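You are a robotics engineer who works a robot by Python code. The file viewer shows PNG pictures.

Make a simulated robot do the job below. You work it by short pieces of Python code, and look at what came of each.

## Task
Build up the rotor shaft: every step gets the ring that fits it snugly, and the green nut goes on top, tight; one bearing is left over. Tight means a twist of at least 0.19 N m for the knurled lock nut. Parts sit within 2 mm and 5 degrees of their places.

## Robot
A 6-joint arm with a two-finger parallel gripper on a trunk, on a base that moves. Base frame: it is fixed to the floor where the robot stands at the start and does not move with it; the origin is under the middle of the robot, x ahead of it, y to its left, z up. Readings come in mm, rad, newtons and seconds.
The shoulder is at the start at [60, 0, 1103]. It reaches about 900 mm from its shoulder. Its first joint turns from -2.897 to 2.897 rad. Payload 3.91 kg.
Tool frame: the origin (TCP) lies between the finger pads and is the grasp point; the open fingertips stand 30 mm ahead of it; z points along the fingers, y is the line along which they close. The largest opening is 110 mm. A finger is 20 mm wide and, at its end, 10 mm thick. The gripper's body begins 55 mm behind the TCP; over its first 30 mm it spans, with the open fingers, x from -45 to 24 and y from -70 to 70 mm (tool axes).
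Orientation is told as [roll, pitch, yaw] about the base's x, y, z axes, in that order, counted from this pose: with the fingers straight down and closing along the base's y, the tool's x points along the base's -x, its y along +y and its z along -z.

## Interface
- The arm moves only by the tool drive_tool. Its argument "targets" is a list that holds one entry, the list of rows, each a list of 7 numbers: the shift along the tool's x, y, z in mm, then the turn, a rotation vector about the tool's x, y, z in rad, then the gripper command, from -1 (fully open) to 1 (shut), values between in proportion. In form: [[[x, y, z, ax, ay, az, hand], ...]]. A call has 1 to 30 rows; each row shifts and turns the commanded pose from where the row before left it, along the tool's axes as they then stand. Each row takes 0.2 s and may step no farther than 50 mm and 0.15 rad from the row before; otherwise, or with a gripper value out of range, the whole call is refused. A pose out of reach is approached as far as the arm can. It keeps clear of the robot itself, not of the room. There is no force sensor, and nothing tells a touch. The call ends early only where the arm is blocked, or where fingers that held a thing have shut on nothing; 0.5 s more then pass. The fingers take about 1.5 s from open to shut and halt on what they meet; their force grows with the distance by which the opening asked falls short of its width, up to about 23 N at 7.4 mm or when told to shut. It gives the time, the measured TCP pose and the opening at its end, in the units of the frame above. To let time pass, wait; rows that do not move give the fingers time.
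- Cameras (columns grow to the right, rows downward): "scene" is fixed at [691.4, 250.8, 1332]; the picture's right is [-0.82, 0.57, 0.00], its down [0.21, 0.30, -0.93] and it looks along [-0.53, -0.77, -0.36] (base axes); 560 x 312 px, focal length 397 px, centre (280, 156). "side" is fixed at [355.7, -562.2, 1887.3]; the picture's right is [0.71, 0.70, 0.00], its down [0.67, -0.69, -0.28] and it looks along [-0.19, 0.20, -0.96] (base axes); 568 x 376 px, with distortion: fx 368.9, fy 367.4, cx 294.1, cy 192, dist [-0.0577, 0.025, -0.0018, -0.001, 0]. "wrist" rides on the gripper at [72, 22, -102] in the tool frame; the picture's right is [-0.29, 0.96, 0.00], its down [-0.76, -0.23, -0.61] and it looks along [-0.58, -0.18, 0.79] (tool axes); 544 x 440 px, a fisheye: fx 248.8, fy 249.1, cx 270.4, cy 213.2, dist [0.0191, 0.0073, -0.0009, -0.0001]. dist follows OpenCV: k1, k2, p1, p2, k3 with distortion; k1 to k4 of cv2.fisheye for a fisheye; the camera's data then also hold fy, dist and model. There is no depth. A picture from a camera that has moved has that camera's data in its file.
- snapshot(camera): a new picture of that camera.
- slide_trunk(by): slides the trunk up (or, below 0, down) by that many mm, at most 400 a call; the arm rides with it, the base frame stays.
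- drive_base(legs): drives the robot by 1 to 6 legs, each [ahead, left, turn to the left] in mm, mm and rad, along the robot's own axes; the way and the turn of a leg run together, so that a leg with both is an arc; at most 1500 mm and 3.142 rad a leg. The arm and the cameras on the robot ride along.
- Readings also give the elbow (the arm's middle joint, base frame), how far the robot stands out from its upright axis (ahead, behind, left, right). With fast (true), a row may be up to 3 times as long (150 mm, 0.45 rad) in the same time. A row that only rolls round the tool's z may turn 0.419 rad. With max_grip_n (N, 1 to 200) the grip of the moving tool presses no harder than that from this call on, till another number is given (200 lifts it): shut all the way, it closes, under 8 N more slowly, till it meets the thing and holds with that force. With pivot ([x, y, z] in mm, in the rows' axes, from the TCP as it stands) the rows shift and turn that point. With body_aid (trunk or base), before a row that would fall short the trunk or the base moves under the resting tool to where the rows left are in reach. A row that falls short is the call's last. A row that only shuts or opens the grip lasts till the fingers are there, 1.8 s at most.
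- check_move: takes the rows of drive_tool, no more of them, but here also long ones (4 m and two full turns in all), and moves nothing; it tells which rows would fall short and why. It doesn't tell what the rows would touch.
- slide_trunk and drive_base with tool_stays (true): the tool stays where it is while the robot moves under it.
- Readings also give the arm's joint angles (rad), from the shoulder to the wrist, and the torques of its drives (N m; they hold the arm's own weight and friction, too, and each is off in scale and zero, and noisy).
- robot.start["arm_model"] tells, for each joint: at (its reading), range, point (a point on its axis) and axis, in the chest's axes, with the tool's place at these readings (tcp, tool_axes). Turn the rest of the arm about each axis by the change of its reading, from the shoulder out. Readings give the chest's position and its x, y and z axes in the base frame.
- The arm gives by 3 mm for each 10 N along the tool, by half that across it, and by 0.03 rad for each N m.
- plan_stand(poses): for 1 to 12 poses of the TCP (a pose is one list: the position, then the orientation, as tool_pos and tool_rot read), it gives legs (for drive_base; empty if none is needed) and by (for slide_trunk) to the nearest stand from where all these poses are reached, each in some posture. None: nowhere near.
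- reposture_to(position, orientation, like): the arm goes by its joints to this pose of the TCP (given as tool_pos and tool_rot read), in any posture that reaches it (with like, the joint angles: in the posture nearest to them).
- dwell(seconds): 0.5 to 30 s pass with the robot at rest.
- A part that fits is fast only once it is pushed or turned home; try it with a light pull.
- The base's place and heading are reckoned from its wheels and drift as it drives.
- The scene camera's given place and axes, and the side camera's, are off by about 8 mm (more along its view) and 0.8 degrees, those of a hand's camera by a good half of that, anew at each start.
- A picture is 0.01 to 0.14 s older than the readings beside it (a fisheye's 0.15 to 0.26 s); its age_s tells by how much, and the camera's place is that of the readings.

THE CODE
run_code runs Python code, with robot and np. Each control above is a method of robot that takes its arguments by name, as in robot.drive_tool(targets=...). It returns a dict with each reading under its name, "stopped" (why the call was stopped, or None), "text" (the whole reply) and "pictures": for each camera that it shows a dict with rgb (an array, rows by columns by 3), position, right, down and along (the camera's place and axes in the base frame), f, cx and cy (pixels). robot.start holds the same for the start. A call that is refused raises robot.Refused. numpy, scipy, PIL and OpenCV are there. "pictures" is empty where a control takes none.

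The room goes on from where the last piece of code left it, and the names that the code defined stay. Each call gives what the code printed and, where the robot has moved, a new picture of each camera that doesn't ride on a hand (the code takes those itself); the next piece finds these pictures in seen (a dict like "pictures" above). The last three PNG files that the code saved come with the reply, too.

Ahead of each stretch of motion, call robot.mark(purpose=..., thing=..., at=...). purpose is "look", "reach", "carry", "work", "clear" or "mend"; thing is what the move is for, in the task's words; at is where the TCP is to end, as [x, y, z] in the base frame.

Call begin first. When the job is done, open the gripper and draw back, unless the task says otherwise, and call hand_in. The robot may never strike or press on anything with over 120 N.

Request:
begin()

```text
The code runs in /workdir/runs/start0.
t: 0.0
tool_pos: [-171.1, -336.3, 1194.8]
tool_rot: [0.0, -0.001, 0.001]
finger_gap: 110.3
joint angles: [2.175, 0.288, 0.0, 1.374, 0.0, 1.48, -2.175]
joint torques: [-0.46, -13.57, 0.52, -8.51, -0.08, 0.1, 0.04]
elbow: [16.6, -60.4, 1462.0]
trunk travel left (down, up): [-543.0, 47.0]
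robot x, y, heading: [2.4, -0.3, -0.001]
stands out: [296.0, 296.0, 296.0, 405.0]
chest position: [-0.1, 0.2, 1103.1]
chest axes: [[1.0, 0.0, 0.0007], [0.0, 1.0, 0.0002], [-0.0007, -0.0002, 1.0]]
at 0 s; pictures: scene, side
```

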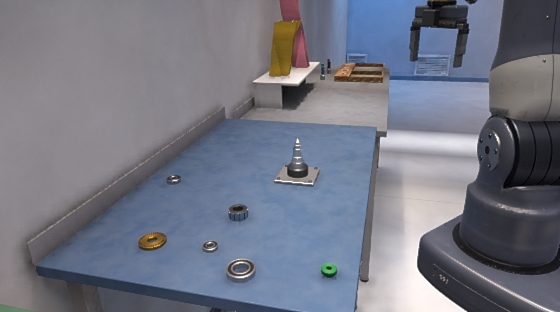

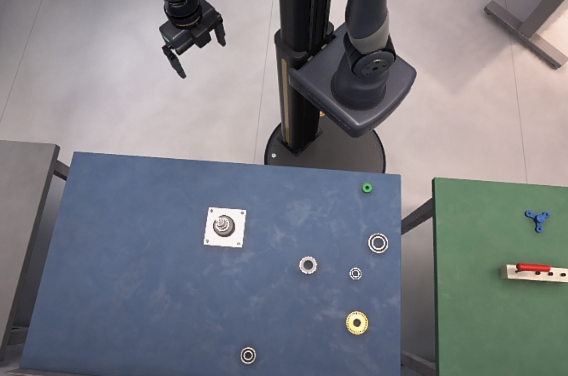

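```python
import cv2, json
from PIL import Image
print({k:(v if k!='pictures' else None) for k,v in robot.start.items()})
P=robot.start['pictures']
for k,p in P.items():
    print(k,{a:b for a,b in p.items() if a!='rgb'})
    Image.fromarray(p['rgb']).resize((p['rgb'].shape[1]*3,p['rgb'].shape[0]*3),Image.LANCZOS).save(k+'.png')
w=robot.snapshot(camera='wrist')
print(w.keys())
p=w['pictures']['wrist'];print({a:b for a,b in p.items() if a!='rgb'})
Image.fromarray(p['rgb']).resize((1088,880),Image.LANCZOS).save('wrist.png')
```

```text
{'stopped': None, 'text': 't: 0.0\ntool_pos: [-171.1, -336.3, 1194.8]\ntool_rot: [0.0, -0.001, 0.001]\nfinger_gap: 110.3\njoint angles: [2.175, 0.288, 0.0, 1.374, 0.0, 1.48, -2.175]\njoint torques: [-0.46, -13.57, 0.52, -8.51, -0.08, 0.1, 0.04]\nelbow: [16.6, -60.4, 1462.0]\ntrunk travel left (down, up): [-543.0, 47.0]\nrobot x, y, heading: [2.4, -0.3, -0.001]\nstands out: [296.0, 296.0, 296.0, 405.0]\nchest position: [-0.1, 0.2, 1103.1]\nchest axes: [[1.0, 0.0, 0.0007], [0.0, 1.0, 0.0002], [-0.0007, -0.0002, 1.0]]', 't': 0.0, 'tool_pos': [-171.1, -336.3, 1194.8], 'tool_rot': [0.0, -0.001, 0.001], 'finger_gap': 110.3, 'joint angles': [2.175, 0.288, 0.0, 1.374, 0.0, 1.48, -2.175], 'joint torques': [-0.46, -13.57, 0.52, -8.51, -0.08, 0.1, 0.04], 'elbow': [16.6, -60.4, 1462.0], 'trunk travel left (down, up)': [-543.0, 47.0], 'robot x, y, heading': [2.4, -0.3, -0.001], 'stands out': [296.0, 296.0, 296.0, 405.0], 'chest position': [-0.1, 0.2, 1103.1], 'chest axes': [[1.0, 0.0, 0.0007], [0.0, 1.0, 0.0002], [-0.0007, -0.0002, 1.0]], 'pictures': None, 'arm_model': {'at': [2.17468, 0.28798, 0.0, 1.37445, 0.0, 1.47917, -2.17468], 'range': [[-2.86234, 2.86234], [-1.46608, 2.05949], [0.0, 0.0], [0.03491, 2.6529], [-2.86234, 2.86234], [-2.00713, 2.00713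], [-3.00197, 3.00197]], 'point': [[60.7, 0.2, -165.5], [60.8, 0.2, 0.1], [43.3, -25.3, 104.8], [18.7, -61.1, 357.7], [-40.6, -147.0, 318.0], [-169.8, -334.3, 297.3], [-169.8, -334.3, 227.3]], 'axis': [[-0.0007, -0.0002, -1.0], [0.8231, -0.5679, -0.0005], [0.0, 0.0, 0.0], [0.8231, -0.5679, -0.0005], [-0.5656, -0.8197, -0.0909], [0.8231, -0.5679, -0.0005], [-0.0008, -0.0002, -1.0]], 'slides': [False, False, False, False, False, False, False], 'tcp': [-169.9, -334.3, 92.3], 'tool_axes': [[-1.0, 0.0, 0.0008], [0.0, 1.0, -0.0002], [-0.0008, -0.0002, -1.0]]}}
scene {'position': array([ 691.4,  250.8, 1332. ]), 'right': array([-0.8217,  0.5699,  0.    ]), 'down': array([ 0.2076,  0.2994, -0.9313]), 'along': array([-0.5307, -0.7653, -0.3643]), 'f': 397.3, 'cx': 280.0, 'cy': 156.0, 'age_s': 0.037}
wrist {'position': array([-242.2, -311.6, 1297.2]), 'right': array([ 2.899e-01,  9.571e-01, -1.000e-04]), 'down': array([ 0.7602, -0.2302,  0.6076]), 'along': array([ 0.5814, -0.1762, -0.7943]), 'f': 248.8, 'cx': 270.4, 'cy': 213.2, 'fy': 249.1, 'dist': array([ 0.0191,  0.0073, -0.0009, -0.0001]), 'model': 'fisheye', 'age_s': 0.212}
side {'position': array([ 355.7, -562.2, 1887.3]), 'right': array([0.7141, 0.7001, 0.    ]), 'down': array([ 0.6727, -0.6862, -0.2767]), 'along': array([-0.1937,  0.1976, -0.961 ]), 'f': 368.9, 'cx': 294.1, 'cy': 192.0, 'fy': 367.4, 'dist': array([-0.0577,  0.025 , -0.0018, -0.001 ,  0.    ]), 'model': 'radial', 'age_s': 0.049}
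dict_keys(['stopped', 'text', 'taken', 'pictures'])
{'position': array([-242.2, -311.6, 1297.2]), 'right': array([ 2.899e-01,  9.571e-01, -1.000e-04]), 'down': array([ 0.7602, -0.2302,  0.6076]), 'along': array([ 0.5814, -0.1762, -0.7943]), 'f': 248.8, 'cx': 270.4, 'cy': 213.2, 'fy': 249.1, 'dist': array([ 0.0191,  0.0073, -0.0009, -0.0001]), 'model': 'fisheye', 'age_s': 0.212}
at 0 s; pictures: scene.png, side.png, wrist.png
```

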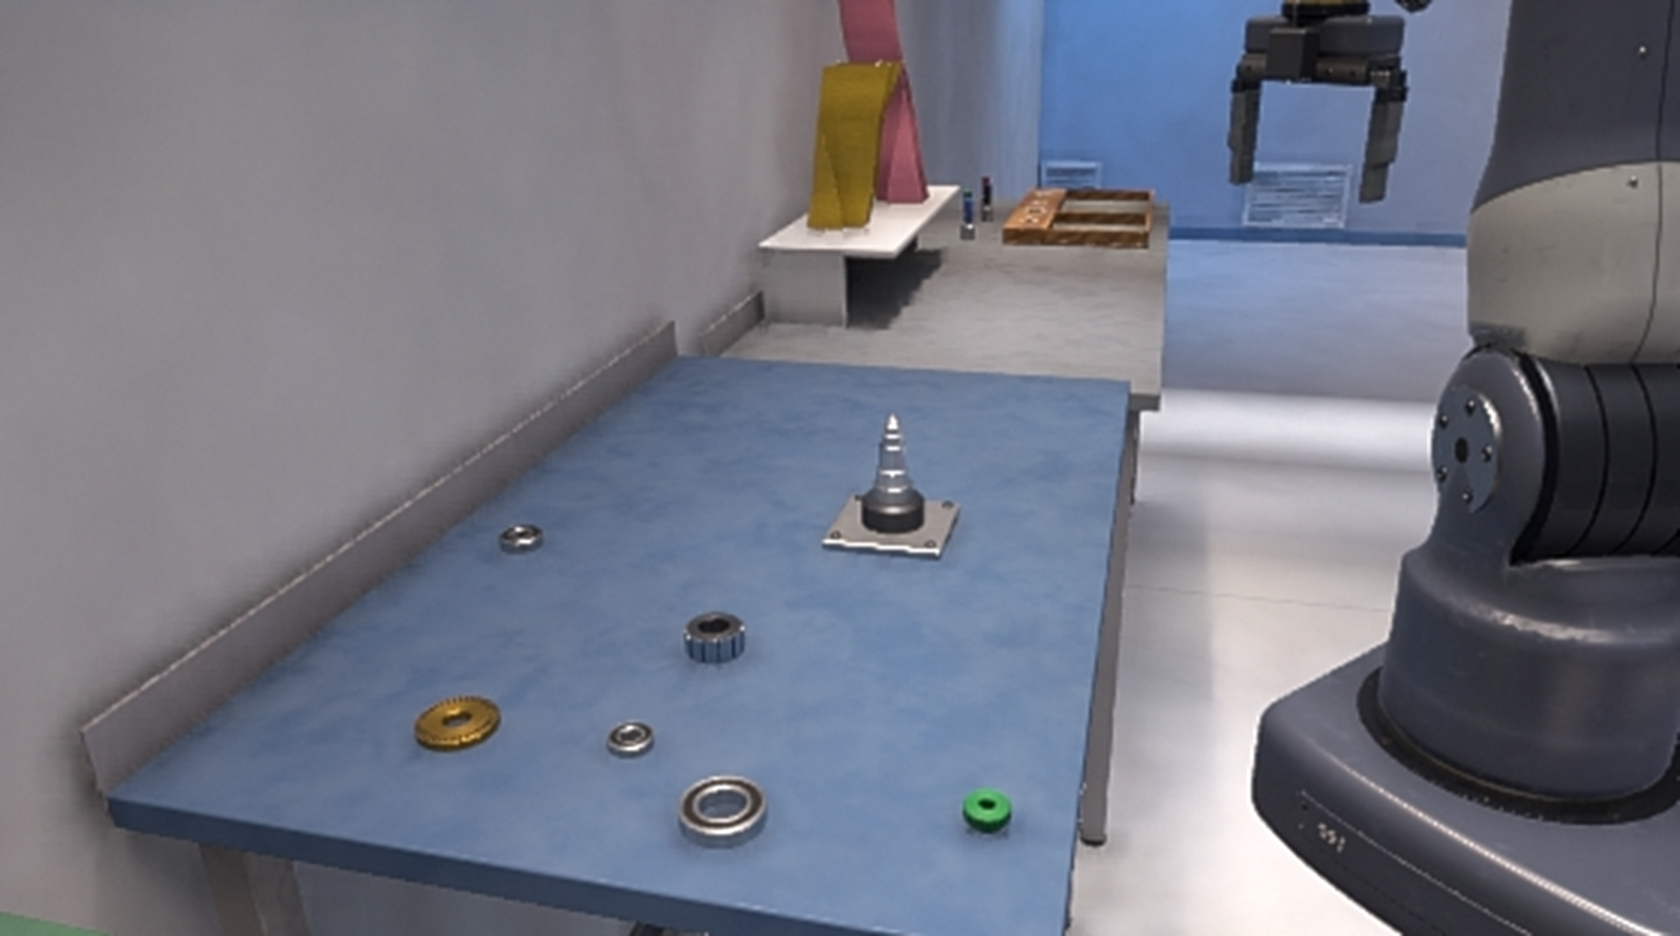

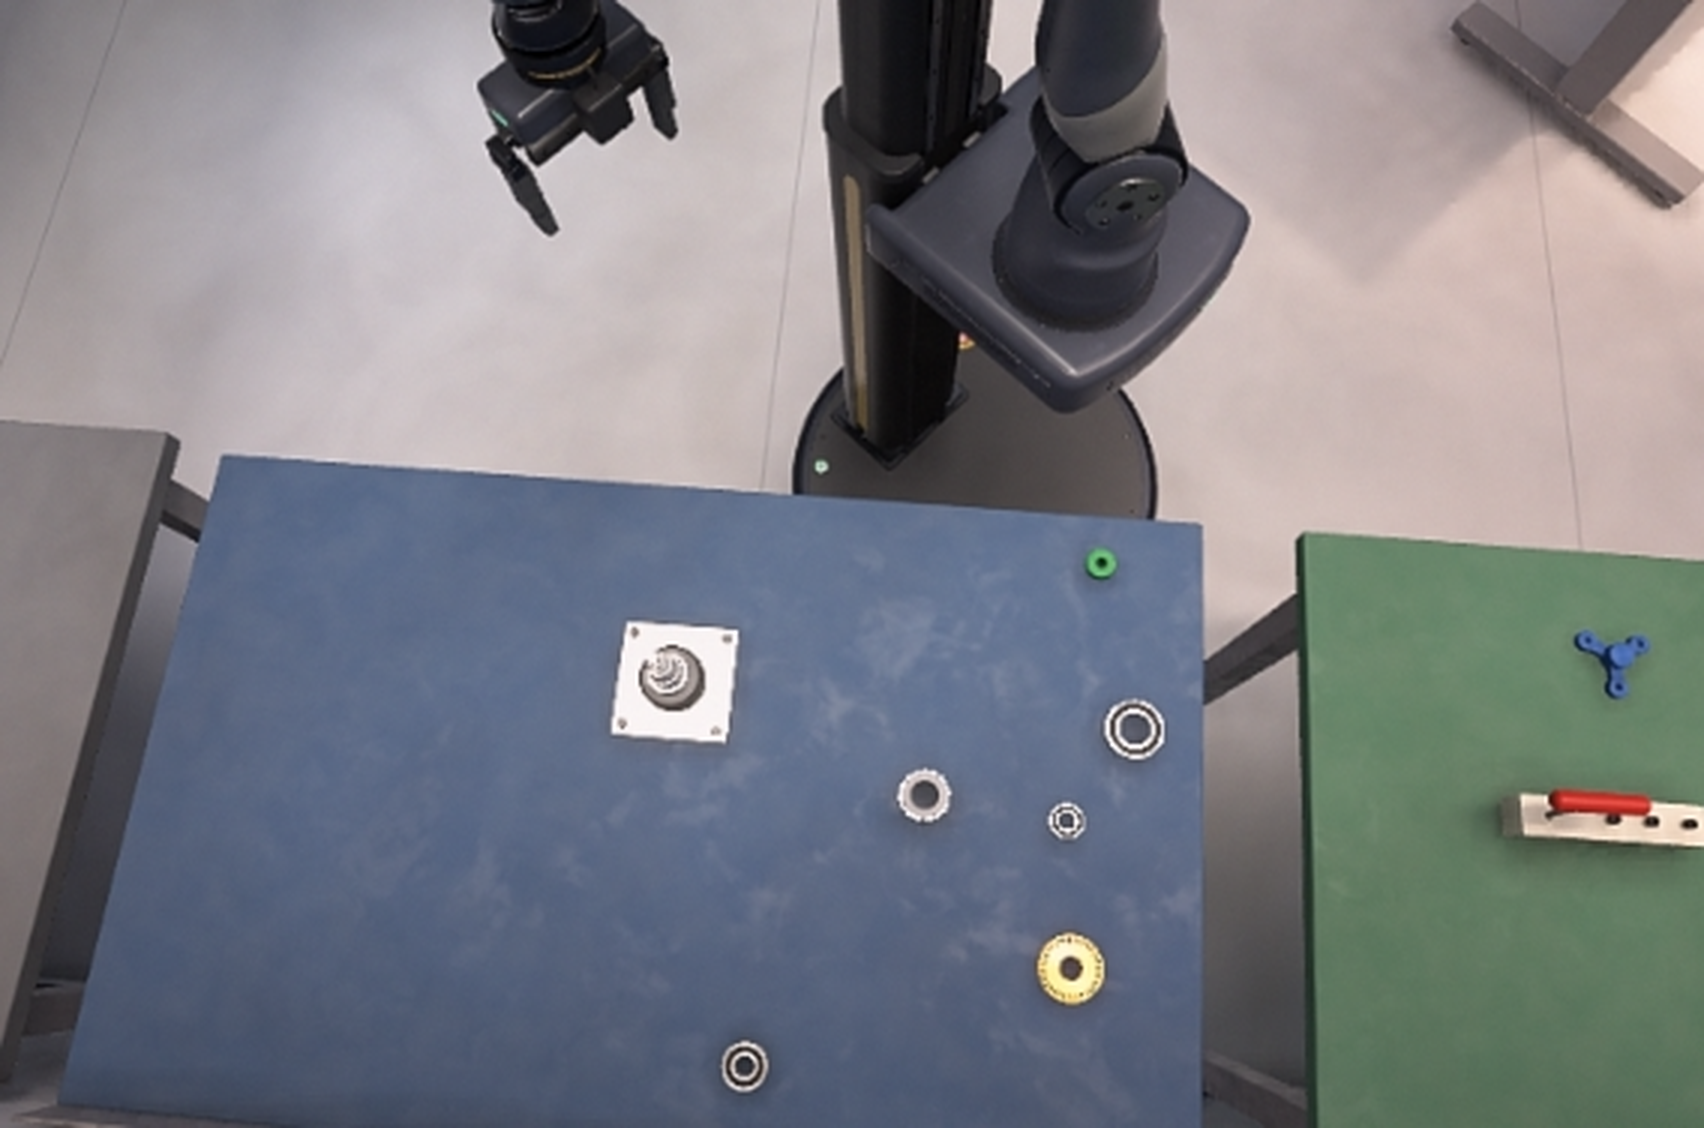

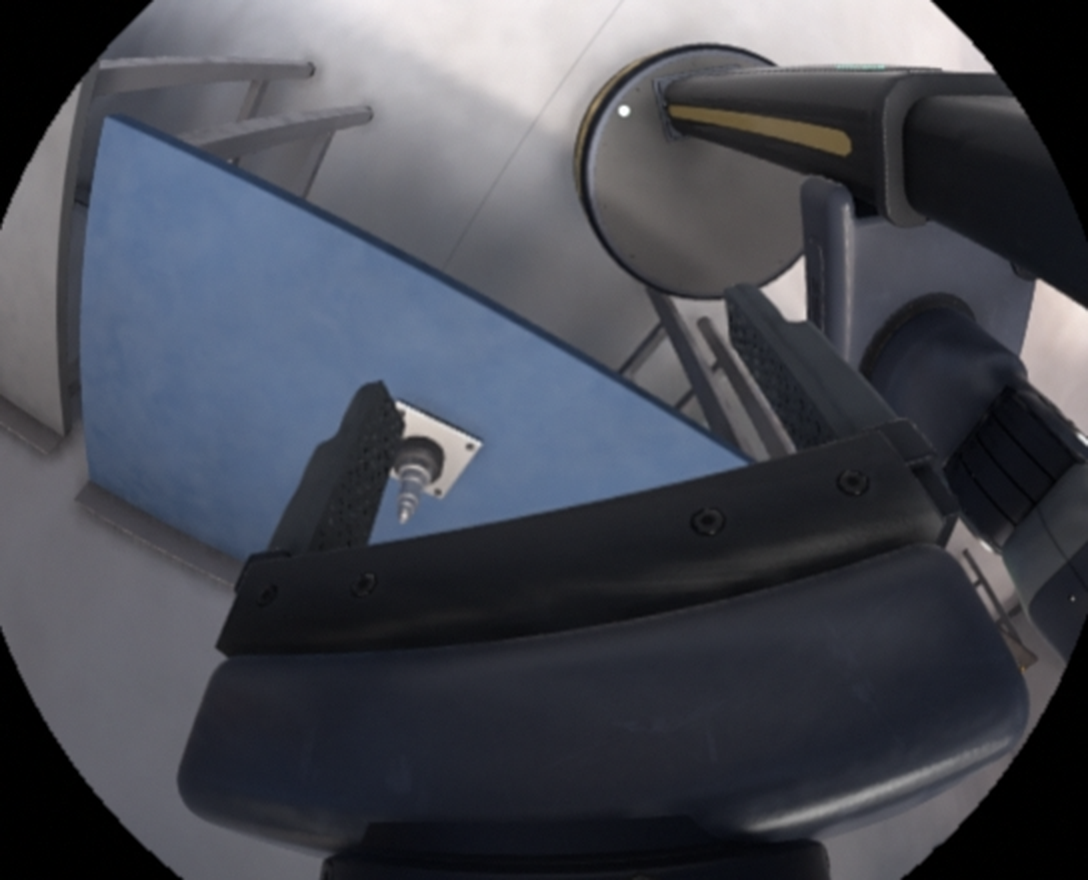

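```python
from scipy.spatial.transform import Rotation as Rot
from scipy.optimize import least_squares
def camR(p): return np.array([p['right'],p['down'],p['along']]).T
def Kof(p): return np.array([[p['f'],0,p['cx']],[0,p.get('fy',p['f']),p['cy']],[0,0,1.]])
def ray(p,uv):
    uv=np.array(uv,float).reshape(-1,1,2)
    m=p.get('model')
    if m=='fisheye': n=cv2.fisheye.undistortPoints(uv,Kof(p),np.array(p['dist'],float))
    elif m: n=cv2.undistortPoints(uv,Kof(p),np.array(p['dist'],float))
    else: n=cv2.undistortPoints(uv,Kof(p),None)
    n=n.reshape(-1,2); d=np.c_[n,np.ones(len(n))]@camR(p).T
    d/=np.linalg.norm(d,axis=1)[:,None]
    return d if len(d)>1 else d[0]
def proj(p,X):
    X=np.array(X,float).reshape(-1,3)
    c=(X-p['position'])@camR(p)
    m=p.get('model')
    if m=='fisheye':
        r=np.hypot(c[:,0],c[:,1]); th=np.arctan2(r,c[:,2]); k=p['dist']
        td=th*(1+k[0]*th**2+k[1]*th**4+k[2]*th**6+k[3]*th**8)
        s=td/np.maximum(r,1e-9)
        uv=np.c_[p['f']*c[:,0]*s+p['cx'],p['fy']*c[:,1]*s+p['cy']]
    else:
        uv=cv2.projectPoints(c,np.zeros(3),np.zeros(3),Kof(p),np.array(p['dist'],float) if m else None)[0].reshape(-1,2)
    return uv if len(uv)>1 else uv[0]
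def onz(p,uv,z):
    d=ray(p,uv); d2=np.atleast_2d(d); t=(z-p['position'][2])/d2[:,2]
    X=p['position']+d2*t[:,None]
    return X if d.ndim>1 else X[0]
def tri(obs):
    A=np.zeros((3,3));b=np.zeros(3)
    for p,uv in obs:
        d=ray(p,uv);M=np.eye(3)-np.outer(d,d);A+=M;b+=M@p['position']
    X=np.linalg.solve(A,b)
    return X,[np.round(proj(p,X)-uv,1) for p,uv in obs]
def crop(p,c,hw,s,name=None,hh=None):
    hh=hh or hw
    im=Image.fromarray(p['rgb'] if isinstance(p,dict) else p).crop((int(c[0])-hw,int(c[1])-hh,int(c[0])+hw,int(c[1])+hh)).resize((2*hw*s,2*hh*s),Image.BICUBIC)
    if name: im.save(name)
    return im
sc,sd=P['scene'],P['side']; w0=w['pictures']['wrist']
f3=lambda x,y:((x+.5)/3-.5,(y+.5)/3-.5)
pts={'nut':(f3(987,805),f3(1101,562)),'bigB':(f3(722,800),f3(1135,729)),'smallB':(f3(630,734),f3(1066,820)),'gear':(f3(457,718),f3(1071,968)),'pulley':(f3(714,626),f3(924,795)),'midB':(f3(521,534),f3(744,1066)),'tip':(f3(893,415),f3(660,662)),
'c1':(f3(823,543),f3(727,743)),'c2':(f3(941,552),f3(739,629)),'c3':(f3(960,504),f3(627,621)),'tab1':(f3(1130,381),f3(222,456))}
for k,(a,b) in pts.items():
    X,e=tri([(sc,a),(sd,b)]);print(k,X.round(1),e)
ims=[crop(sd,v[1],16,10) for k,v in list(pts.items())[:7]]
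ims2=[crop(sc,v[0] if k!='tip' else (297,157),20,8) for k,v in list(pts.items())[:7]]
S=Image.new('RGB',(320*4,320*4))
for i,im in enumerate(ims): S.paste(im,(320*(i%4),320*(i//4)))
for i,im in enumerate(ims2): S.paste(im,(320*(i%4),640+320*(i//4)))
S.save('a.png')
crop(sc,(297,162),30,14,'b.png')
```

```text
nut [ 284.2 -193.9  878. ] [array([-4. ,  0.9]), array([-0.6, -2.5])]
bigB [ 412.4 -293.1  875.9] [array([-4.2,  0.6]), array([-1.1, -2.6])]
smallB [ 423.3 -398.7  869.8] [array([-3.4,  0.4]), array([-1. , -2.3])]
gear [ 512.5 -491.1  866.6] [array([-3.6,  0.1]), array([-1.4, -2.5])]
pulley [ 316.3 -473.2  885.1] [array([-2.9,  0.4]), array([-0.9, -2.4])]
midB [ 367.  -746.9  874.2] [array([-2.2,  0. ]), array([-0.9, -2.2])]
tip [  86.2 -555.1  987.6] [array([-3.1,  0.7]), array([-0.7, -3.3])]
c1 [ 154.8 -563.9  877.4] [array([-2.6,  0.5]), array([-0.7, -2.5])]
c2 [  85.5 -481.8  881.2] [array([-2.8,  0.7]), array([-0.6, -2.6])]
c3 [   5.8 -550.5  883.6] [array([-2.5,  0.7]), array([-0.5, -2.5])]
tab1 [-408.1 -719.3  888.8] [array([-2.7,  1. ]), array([-0.5, -3.5])]
at 0 s; pictures: a.png, b.png
```

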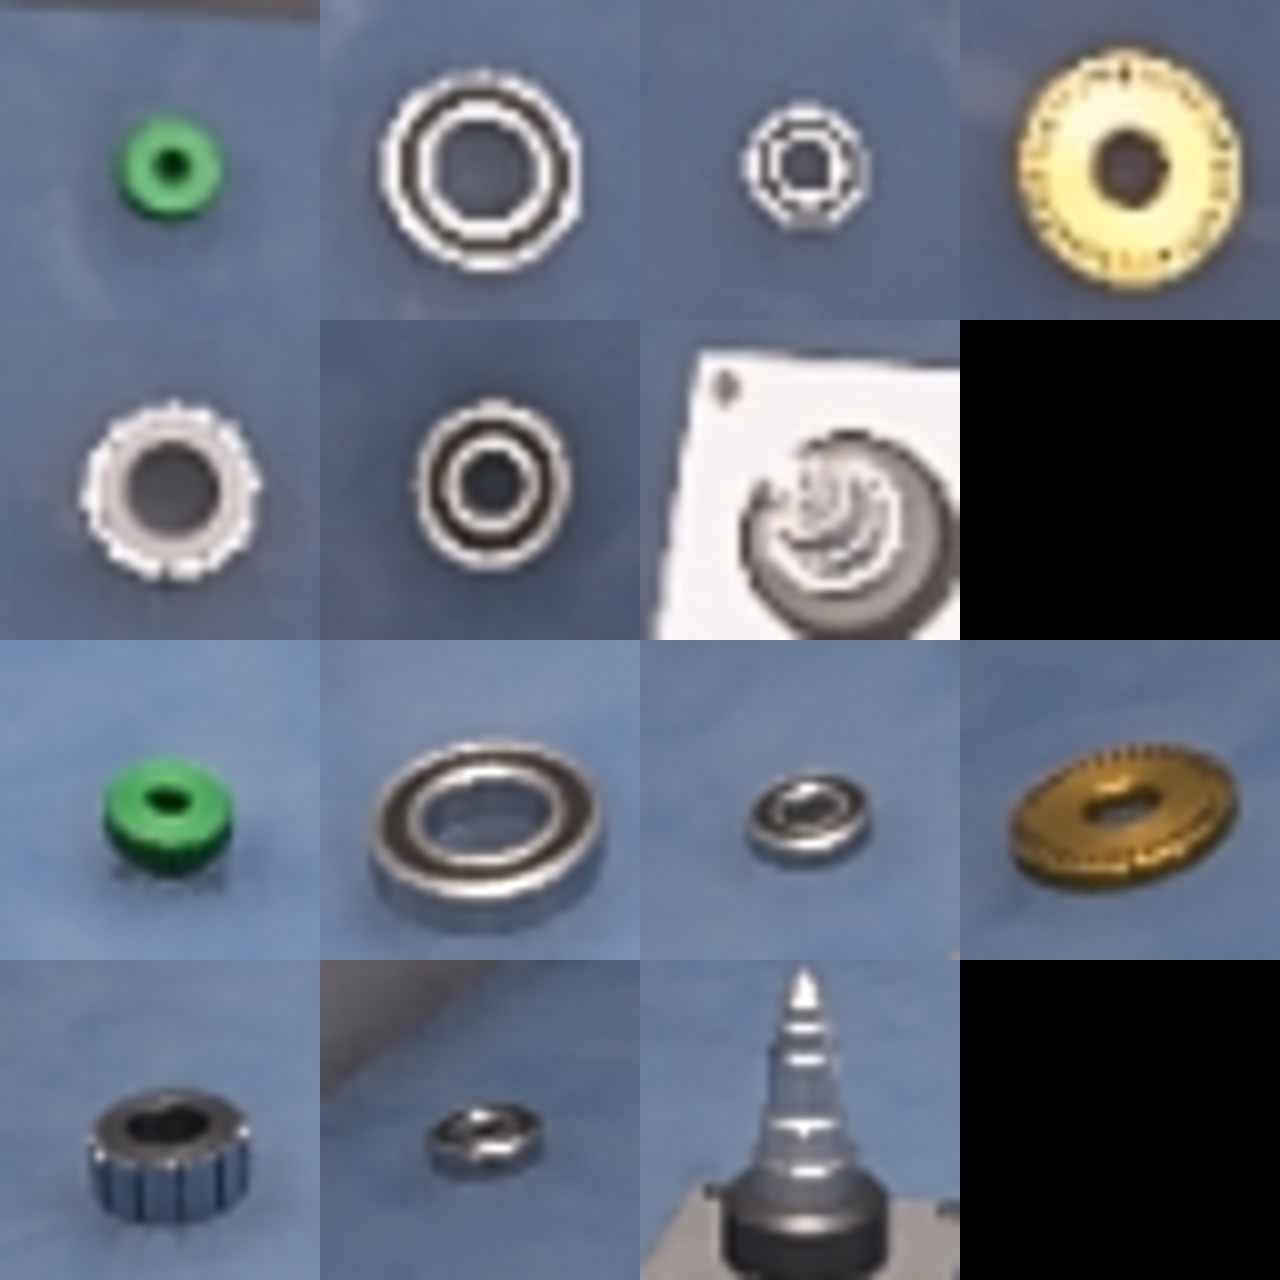

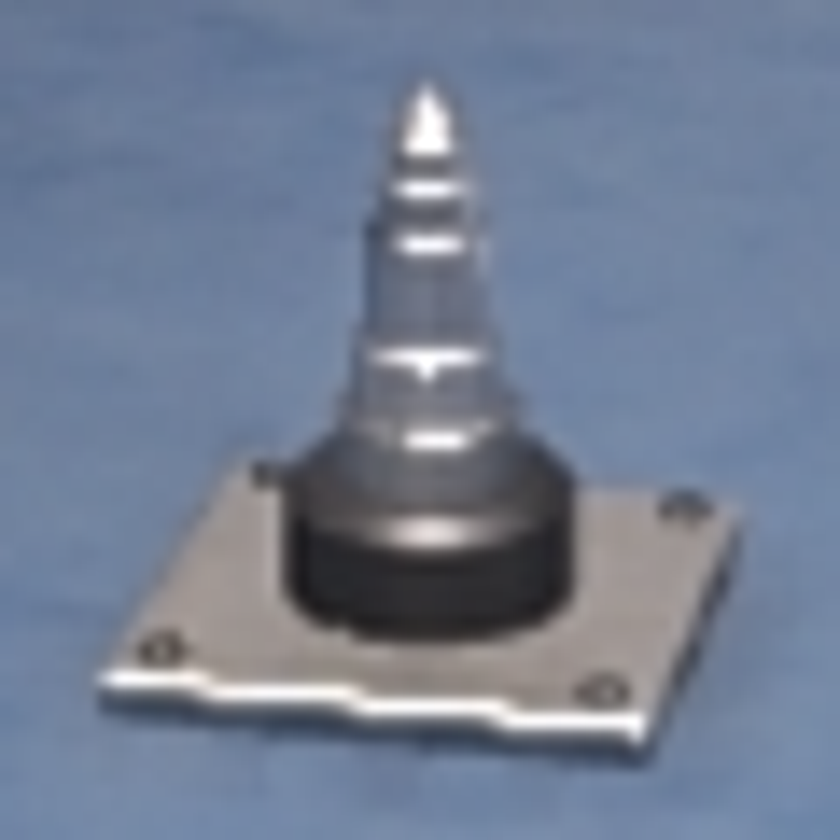

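```python
R0=np.diag([-1.,1,-1])
def Rof(rpy): return Rot.from_euler('xyz',rpy).as_matrix()@R0
def rpyof(R): return Rot.from_matrix(R@R0.T).as_euler('xyz')
crop(w0,(190,235),60,9,'a.png'); crop(w0,(410,190),60,9,'b.png')
print(w['text'],w['taken'])
ws=[robot.snapshot(camera='scene')['pictures']['scene']['rgb'].astype(float) for i in range(8)]
print(np.std(ws,axis=0).mean())
crop(np.mean(ws,axis=0).astype(np.uint8),(297,162),30,14,'c.png')
Rt=Rof(robot.start['tool_rot']); print(Rt.T@(w0['position']-robot.start['tool_pos']), (Rt.T@camR(w0)).T)
print(robot.plan_stand(poses=[[412,-293,900,0,0,-0.7],[86,-555,950,0,0,-1.0],[86,-555,1060,0,0,-1.0],[367,-747,900,0,0,-1.0],[512,-491,900,0,0,-1.0],[284,-194,900,0,0,-0.7]]))
```

```text
taken 
0.6990717485823618
[  70.97282893   24.77108764 -102.47102405] [[-2.90856709e-01  9.56809621e-01  3.90856856e-04]
 [-7.60576640e-01 -2.30960085e-01 -6.06839727e-01]
 [-5.80428919e-01 -1.76781312e-01  7.94880826e-01]]
{'stopped': None, 'text': 'legs: [[0.0, -300.0, 0.0]]\nby: -200.0', 'legs': [[0.0, -300.0, 0.0]], 'by': -200.0, 'pictures': {}}
at 0 s; pictures: scene, side, a.png, b.png, c.png
```

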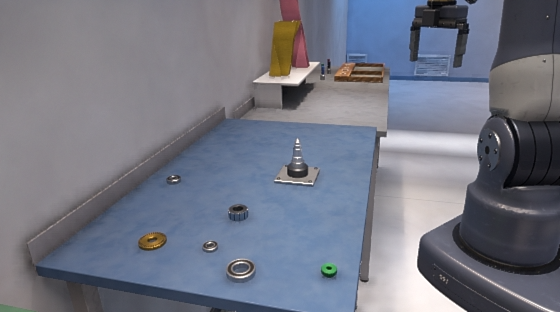

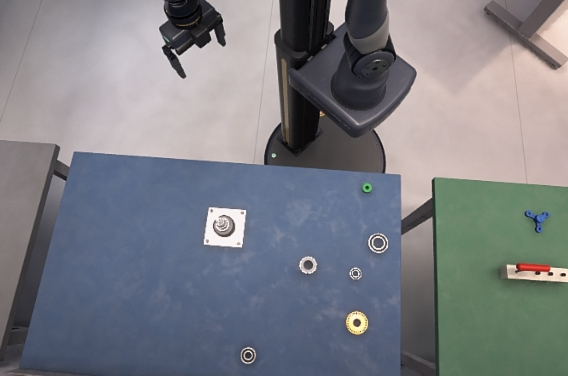

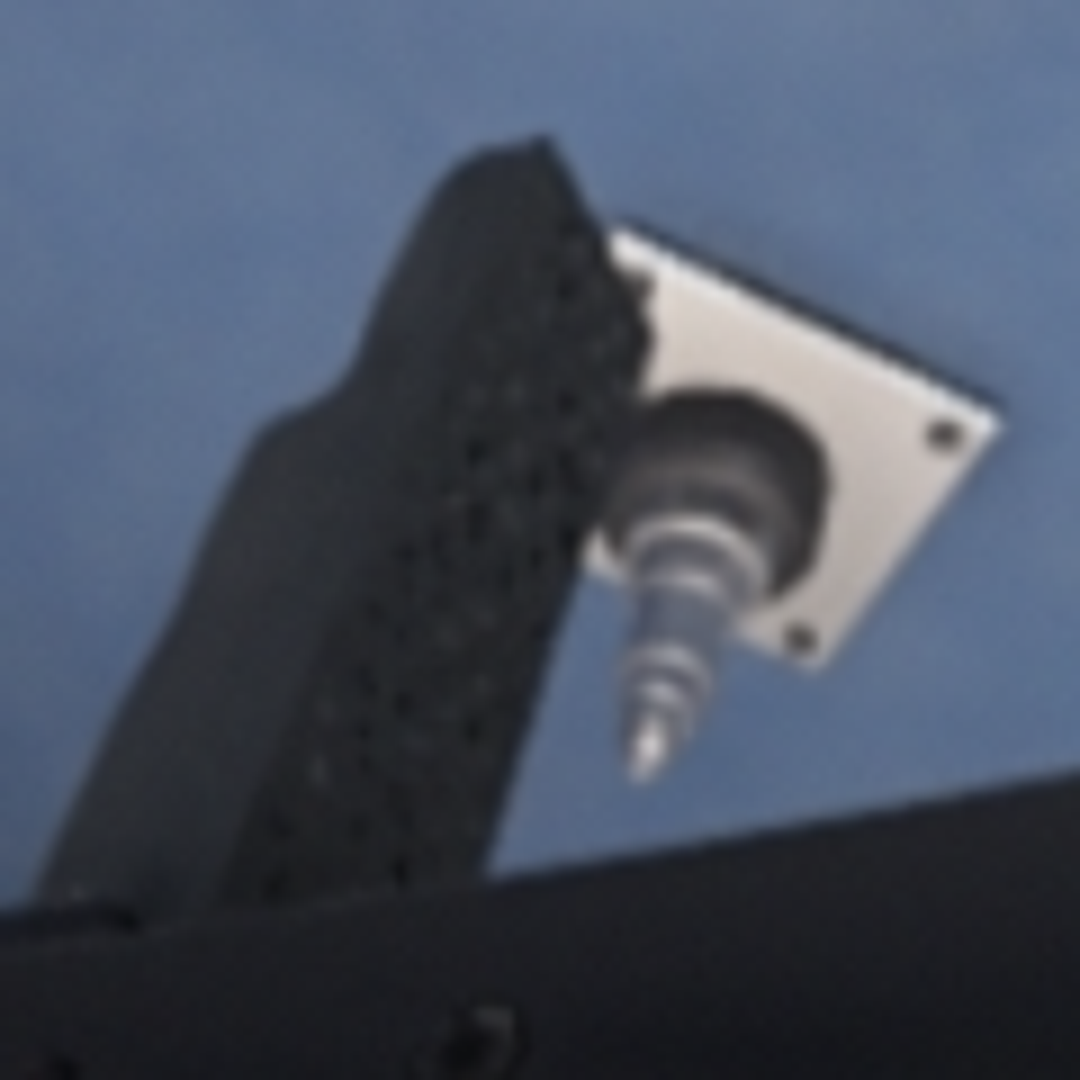

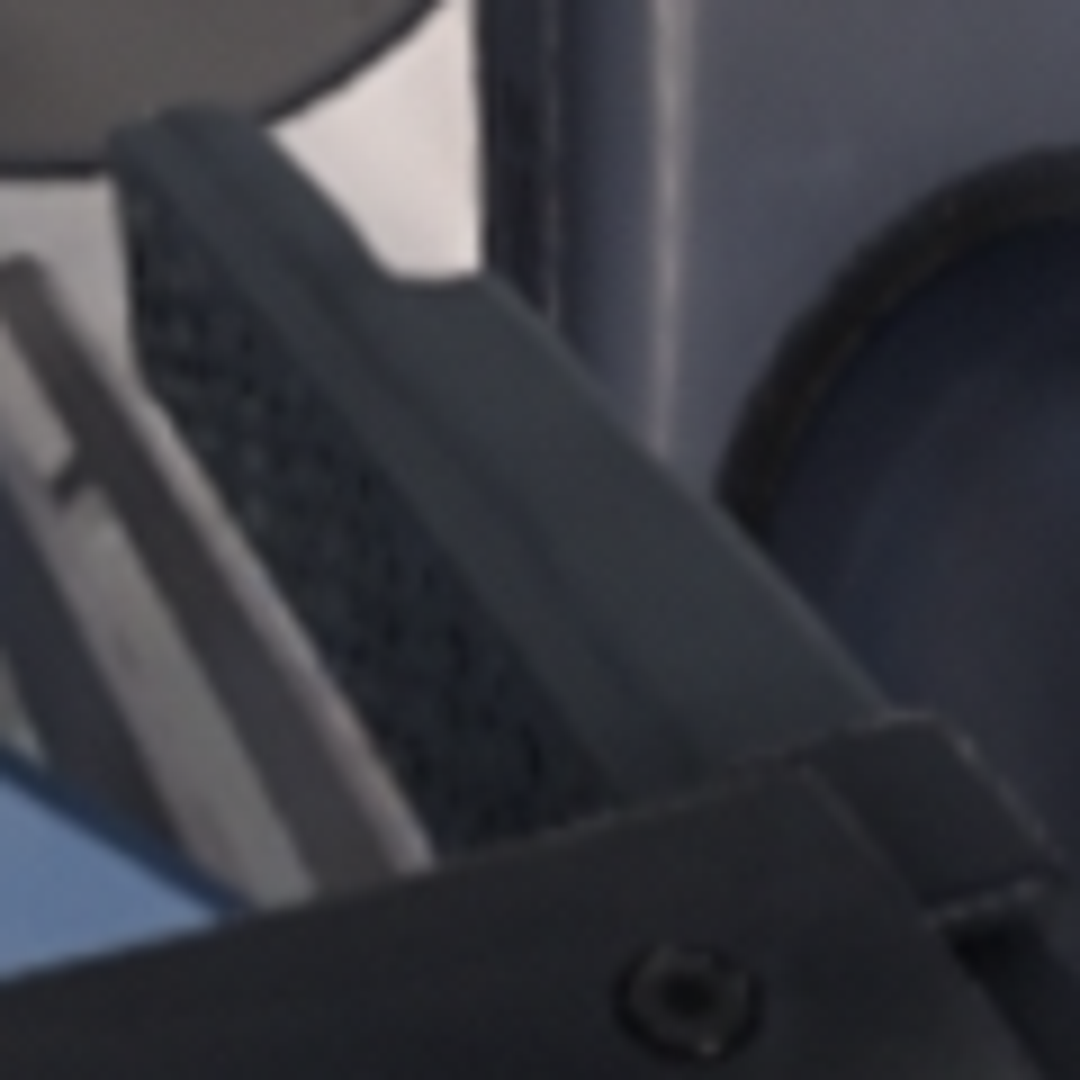

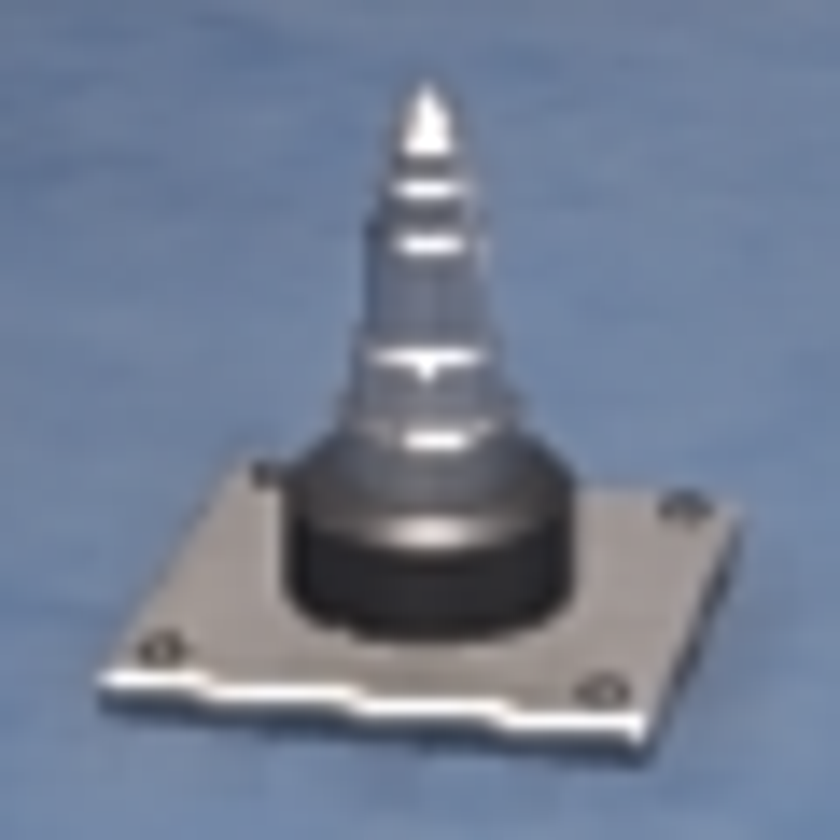

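```python
CAMT=np.array([72.,22,-102])
LOG=[]   # (name, reading, wrist picture, commanded pos, commanded R)
cmdp=np.array([-170.1,-333.9,1195.3]); cmdR=Rof([0,0,0]); cmdh=-1.
LOG.append(dict(name='start',r=robot.start,w=w0,p=cmdp.copy(),R=cmdR.copy(),fix=P))
def hand(g): return float(np.clip(1-2*g/110.,-1,1))
def mkrows(way,R1=None,h=None,step=40.,astep=0.13,n=None,ease=True):
    # smooth path through waypoints from the commanded pose
    from scipy.interpolate import PchipInterpolator
    pts=np.vstack([cmdp]+[np.array(x,float) for x in way])
    R1=cmdR if R1 is None else R1; h=cmdh if h is None else h
    d=np.r_[0,np.cumsum(np.maximum(np.linalg.norm(np.diff(pts,axis=0),axis=1),1e-6))]
    f=PchipInterpolator(d/d[-1],pts)
    rv=Rot.from_matrix(cmdR.T@R1).as_rotvec()
    N=n or 1
    while True:
        u=np.linspace(0,1,N+1); s=(0.5*u+0.5*(3*u*u-2*u**3)) if ease else u
        X=f(s)
        if n or (np.linalg.norm(np.diff(X,axis=0),axis=1).max()<=step and np.diff(s).max()*np.linalg.norm(rv)<=astep): break
        N+=1
    rows=[];Rc=cmdR
    for i in range(N):
        dr=rv*(s[i+1]-s[i])
        rows.append([*map(float,Rc.T@(X[i+1]-X[i])),*map(float,dr),float(h)])
        Rc=Rc@Rot.from_rotvec(dr).as_matrix()
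    return rows
def run(rows,name,**kw):
    global cmdp,cmdR,cmdh
    r=robot.drive_tool(targets=[rows],**kw)
    for q in rows:
        cmdp=cmdp+cmdR@np.array(q[:3]); cmdR=cmdR@Rot.from_rotvec(q[3:6]).as_matrix(); cmdh=q[6]
    return rec(r,name)
def rec(r,name):
    wp=robot.snapshot(camera='wrist')['pictures']['wrist']
    LOG.append(dict(name=name,r=r,w=wp,p=cmdp.copy(),R=cmdR.copy(),fix=r.get('pictures')))
    Rt=camR(wp)@RC0.T
    print(len(LOG)-1,name,'stopped',r['stopped'],'t',r['t'],'gap',r['finger_gap'])
    print('  cmd',cmdp.round(1),rpyof(cmdR).round(4),' read',r['tool_pos'],r['tool_rot'],' viacam',(wp['position']-Rt@CAMT).round(1),rpyof(Rt).round(4))
    print('  q',r['joint angles'],'tau',r['joint torques'],'chest',r['chest position'])
    return wp
a_=np.array([-0.5814,-0.1762,0.7943]);
RC0=Rof([0,0,0]).T@camR(w0)
def show(p,name='w.png',s=2): Image.fromarray(p['rgb']).resize((p['rgb'].shape[1]*s,p['rgb'].shape[0]*s),Image.BICUBIC).save(name)
for pose in [[412,-293,900,0,0,0],[86,-555,930,0,0,-.4],[86,-555,1060,0,0,-.4],[367,-747,900,0,0,0],[512,-491,900,0,0,0],[284,-194,900,0,0,1.3]]:
    print(pose,robot.plan_stand(poses=[pose])['text'].replace('\n',' '))
rows=mkrows([[-90,-440,1120],[15,-515,1045]],Rof([0,0,-0.35]),hand(80),step=45)
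print(len(rows),robot.check_move(targets=[rows])['text'])
robot.mark(purpose='reach',thing='large bearing',at=[412,-293,900])
wp=run(rows,'pass shaft'); show(wp)
c=proj(wp,[86,-555,935]); crop(wp,c,70,8,'a.png')
```

```text
[412, -293, 900, 0, 0, 0] legs: [] by: 0.0
[86, -555, 930, 0, 0, -0.4] legs: [] by: 0.0
[86, -555, 1060, 0, 0, -0.4] legs: [[-75.0, -75.0, 0.0]] by: 0.0
[367, -747, 900, 0, 0, 0] legs: [[0.0, -300.0, 0.0]] by: -200.0
[512, -491, 900, 0, 0, 0] legs: [[0.0, -300.0, 0.0]] by: -200.0
[284, -194, 900, 0, 0, 1.3] legs: [] by: 0.0
9 every row is in reach
1 pass shaft stopped None t 3.0 gap 80.0
  cmd [  15. -515. 1045.] [ 0.    0.   -0.35]  read [13.9, -515.3, 1045.7] [0.003, 0.003, -0.345]  viacam [  13.8 -514.6 1045.7] [ 0.0041 -0.0011 -0.3467]
  q [1.66, 0.709, 0.0, 1.229, 0.0, 1.208, -1.314] tau [-0.34, -20.47, 0.28, -7.79, -0.1, 0.13, 0.04] chest [-0.7, -1.4, 1103.5]
at 3 s; pictures: scene, side, w.png, a.png
```

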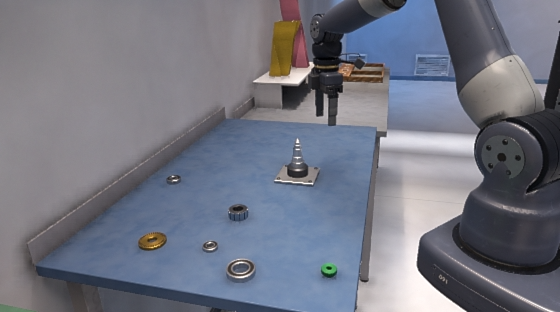

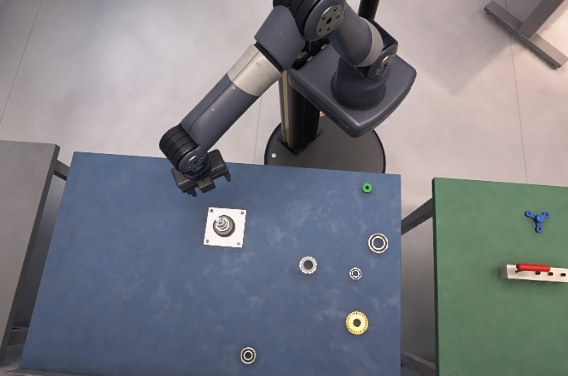

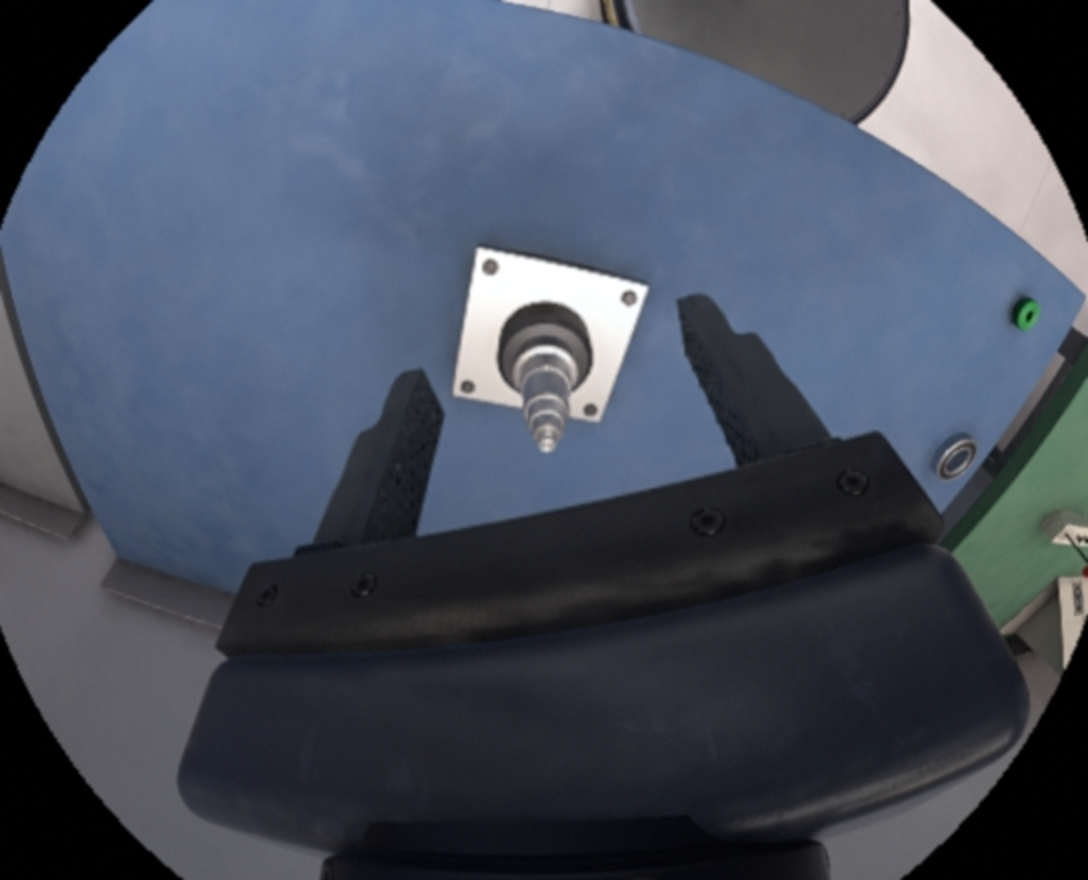

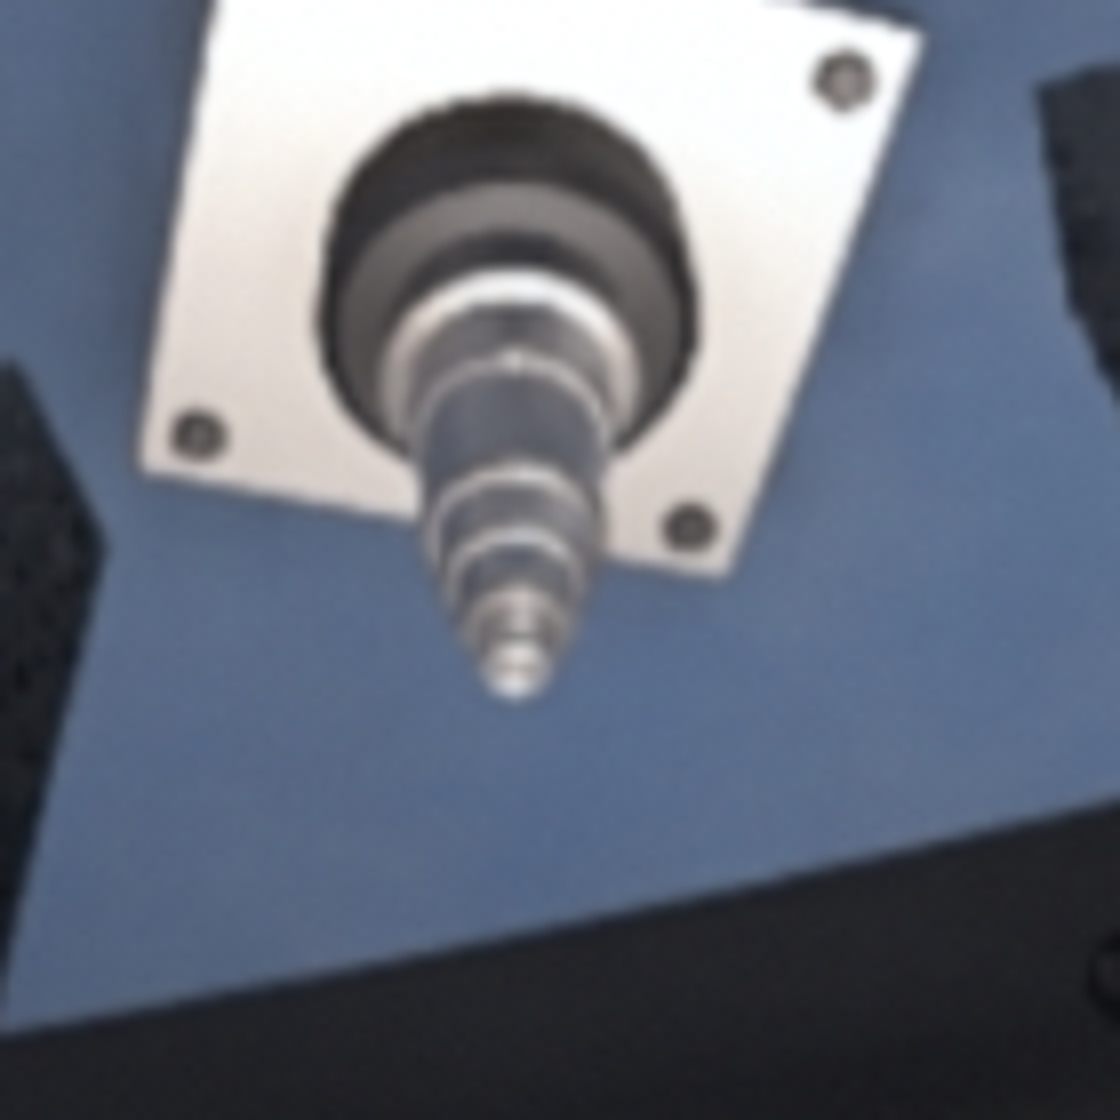

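```python
def gray(p): return p['rgb'].astype(float).mean(2)
def blob(p,uv,r=5):
    g=gray(p); uv=np.array(uv,float)
    for it in range(5):
        x0,y0=np.round(uv).astype(int); yy,xx=np.mgrid[y0-r-1:y0+r+2,x0-r-1:x0+r+2]
        m=np.hypot(xx-uv[0],yy-uv[1])<=r; v=g[yy,xx]
        hi=np.percentile(v[m],90); lo=np.percentile(v[m],8)
        wt=np.clip((hi-v)/(hi-lo)-0.25,0,0.4)*m
        uv=np.array([(wt*xx).sum(),(wt*yy).sum()])/wt.sum()
    return uv
f2=lambda x,y:((x+.5)/2-.5,(y+.5)/2-.5)
w1=LOG[1]['w']
# screws: sA(-x corner), sB(near robot), sC(+x), sD(far)
OBS={}
OBS[1]={'sA':blob(w1,f2(490,266),5),'sB':blob(w1,f2(629,298),5),'sC':blob(w1,f2(590,410),5),'sD':blob(w1,f2(467,386),5),'nut':f2(1029,315),'bigB':f2(958,458)}
OBS[0]={'sB':blob(w0,f2(470,446),3),'sC':blob(w0,f2(438,492),3),'tab1':f2(106,117)}
OBS['side']={'sA':blob(sd,f3(634,632),2),'sB':blob(sd,f3(727,638),2),'sC':blob(sd,f3(716,731),2),'sD':blob(sd,f3(622,723),2),'tab1':f3(222,456),'tab2':f3(1201,524)}
g14=lambda x,y:((x+.5)/14-.5+267,(y+.5)/14-.5+132)
OBS['scene']={'sA':g14(685,507),'sB':g14(603,690),'sC':g14(162,649),'sD':g14(272,474),'tab1':f3(1130,381)}
for k in ['nut','bigB','smallB','gear','pulley','midB']:
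    OBS['scene'][k]=pts[k][0];OBS['side'][k]=pts[k][1]
OBS[1]['tab2']=f2(1084,296)
cams={0:w0,1:w1,'side':sd,'scene':sc}
for k in ['sA','sB','sC','sD','nut','bigB']:
    print(k,tri([(cams[c],OBS[c][k]) for c in OBS if k in OBS[c]]))
for tgt in [[86,-555,1060],[512,-491,900],[367,-747,900]]:
    print(tgt,robot.check_move(targets=[mkrows([tgt],step=48)])['text'])
crop(w1,(273,195),40,14,'a.png')
crop(w1,(495,190),55,10,'b.png')
print(LOG[1]['r']['text'])
```

```text
sA (array([  15.26878678, -551.824728  ,  881.32227619]), [array([-0.7,  6.1]), array([-0.9, -3.5]), array([-1.2,  1.9])])
sB (array([  78.44792454, -496.31348315,  873.59647843]), [array([0.2, 2.4]), array([-1.3,  3.1]), array([-1.7, -3.3]), array([-0.5,  3.5])])
sC (array([ 135.3067876 , -563.32167582,  872.39515512]), [array([-0.5,  3.5]), array([-0.9,  1.9]), array([-1.2, -3.2]), array([-0.7,  3.3])])
sD (array([  70.5011198 , -618.6337772 ,  877.28495586]), [array([-1.,  6.]), array([-0.9, -3.2]), array([-0.9,  2.3])])
nut (array([ 280.82944738, -195.22176591,  871.14915313]), [array([1.8, 2.1]), array([-2.2, -2.3]), array([-3.2,  3. ])])
bigB (array([ 409.9169281, -292.988417 ,  869.2934867]), [array([0.4, 3. ]), array([-2.2, -2.9]), array([-2.9,  3.1])])
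[86, -555, 1060] every row is in reach
[512, -491, 900] every row is in reach
[367, -747, 900] would fall short: row 8, 9, 10, 11, 12 (row 8: joint 3 at its end (1 is at the shoulder); short by 12.0 mm and 0.0 rad; no clear posture reaches the last pose from here; it does with the base 0.0 mm ahead and -200.0 to the left; with body_aid the robot looks for a place from which the rows are in reach)
t: 3.0
tool_pos: [13.9, -515.3, 1045.7]
tool_rot: [0.003, 0.003, -0.345]
finger_gap: 80.0
joint angles: [1.66, 0.709, 0.0, 1.229, 0.0, 1.208, -1.314]
joint torques: [-0.34, -20.47, 0.28, -7.79, -0.1, 0.13, 0.04]
elbow: [41.9, -214.2, 1398.3]
joints allow a turn about the tool's z of: [4.189, -1.571]
trunk travel left (down, up): [-543.0, 47.0]
robot x, y, heading: [2.4, -0.3, -0.001]
stands out: [296.0, 296.0, 296.0, 576.0]
chest position: [-0.7, -1.4, 1103.5]
chest axes: [[1.0, 0.0, 0.0004], [0.0, 1.0, 0.0007], [-0.0004, -0.0007, 1.0]]
at 3 s; pictures: scene, side, a.png, b.png
```

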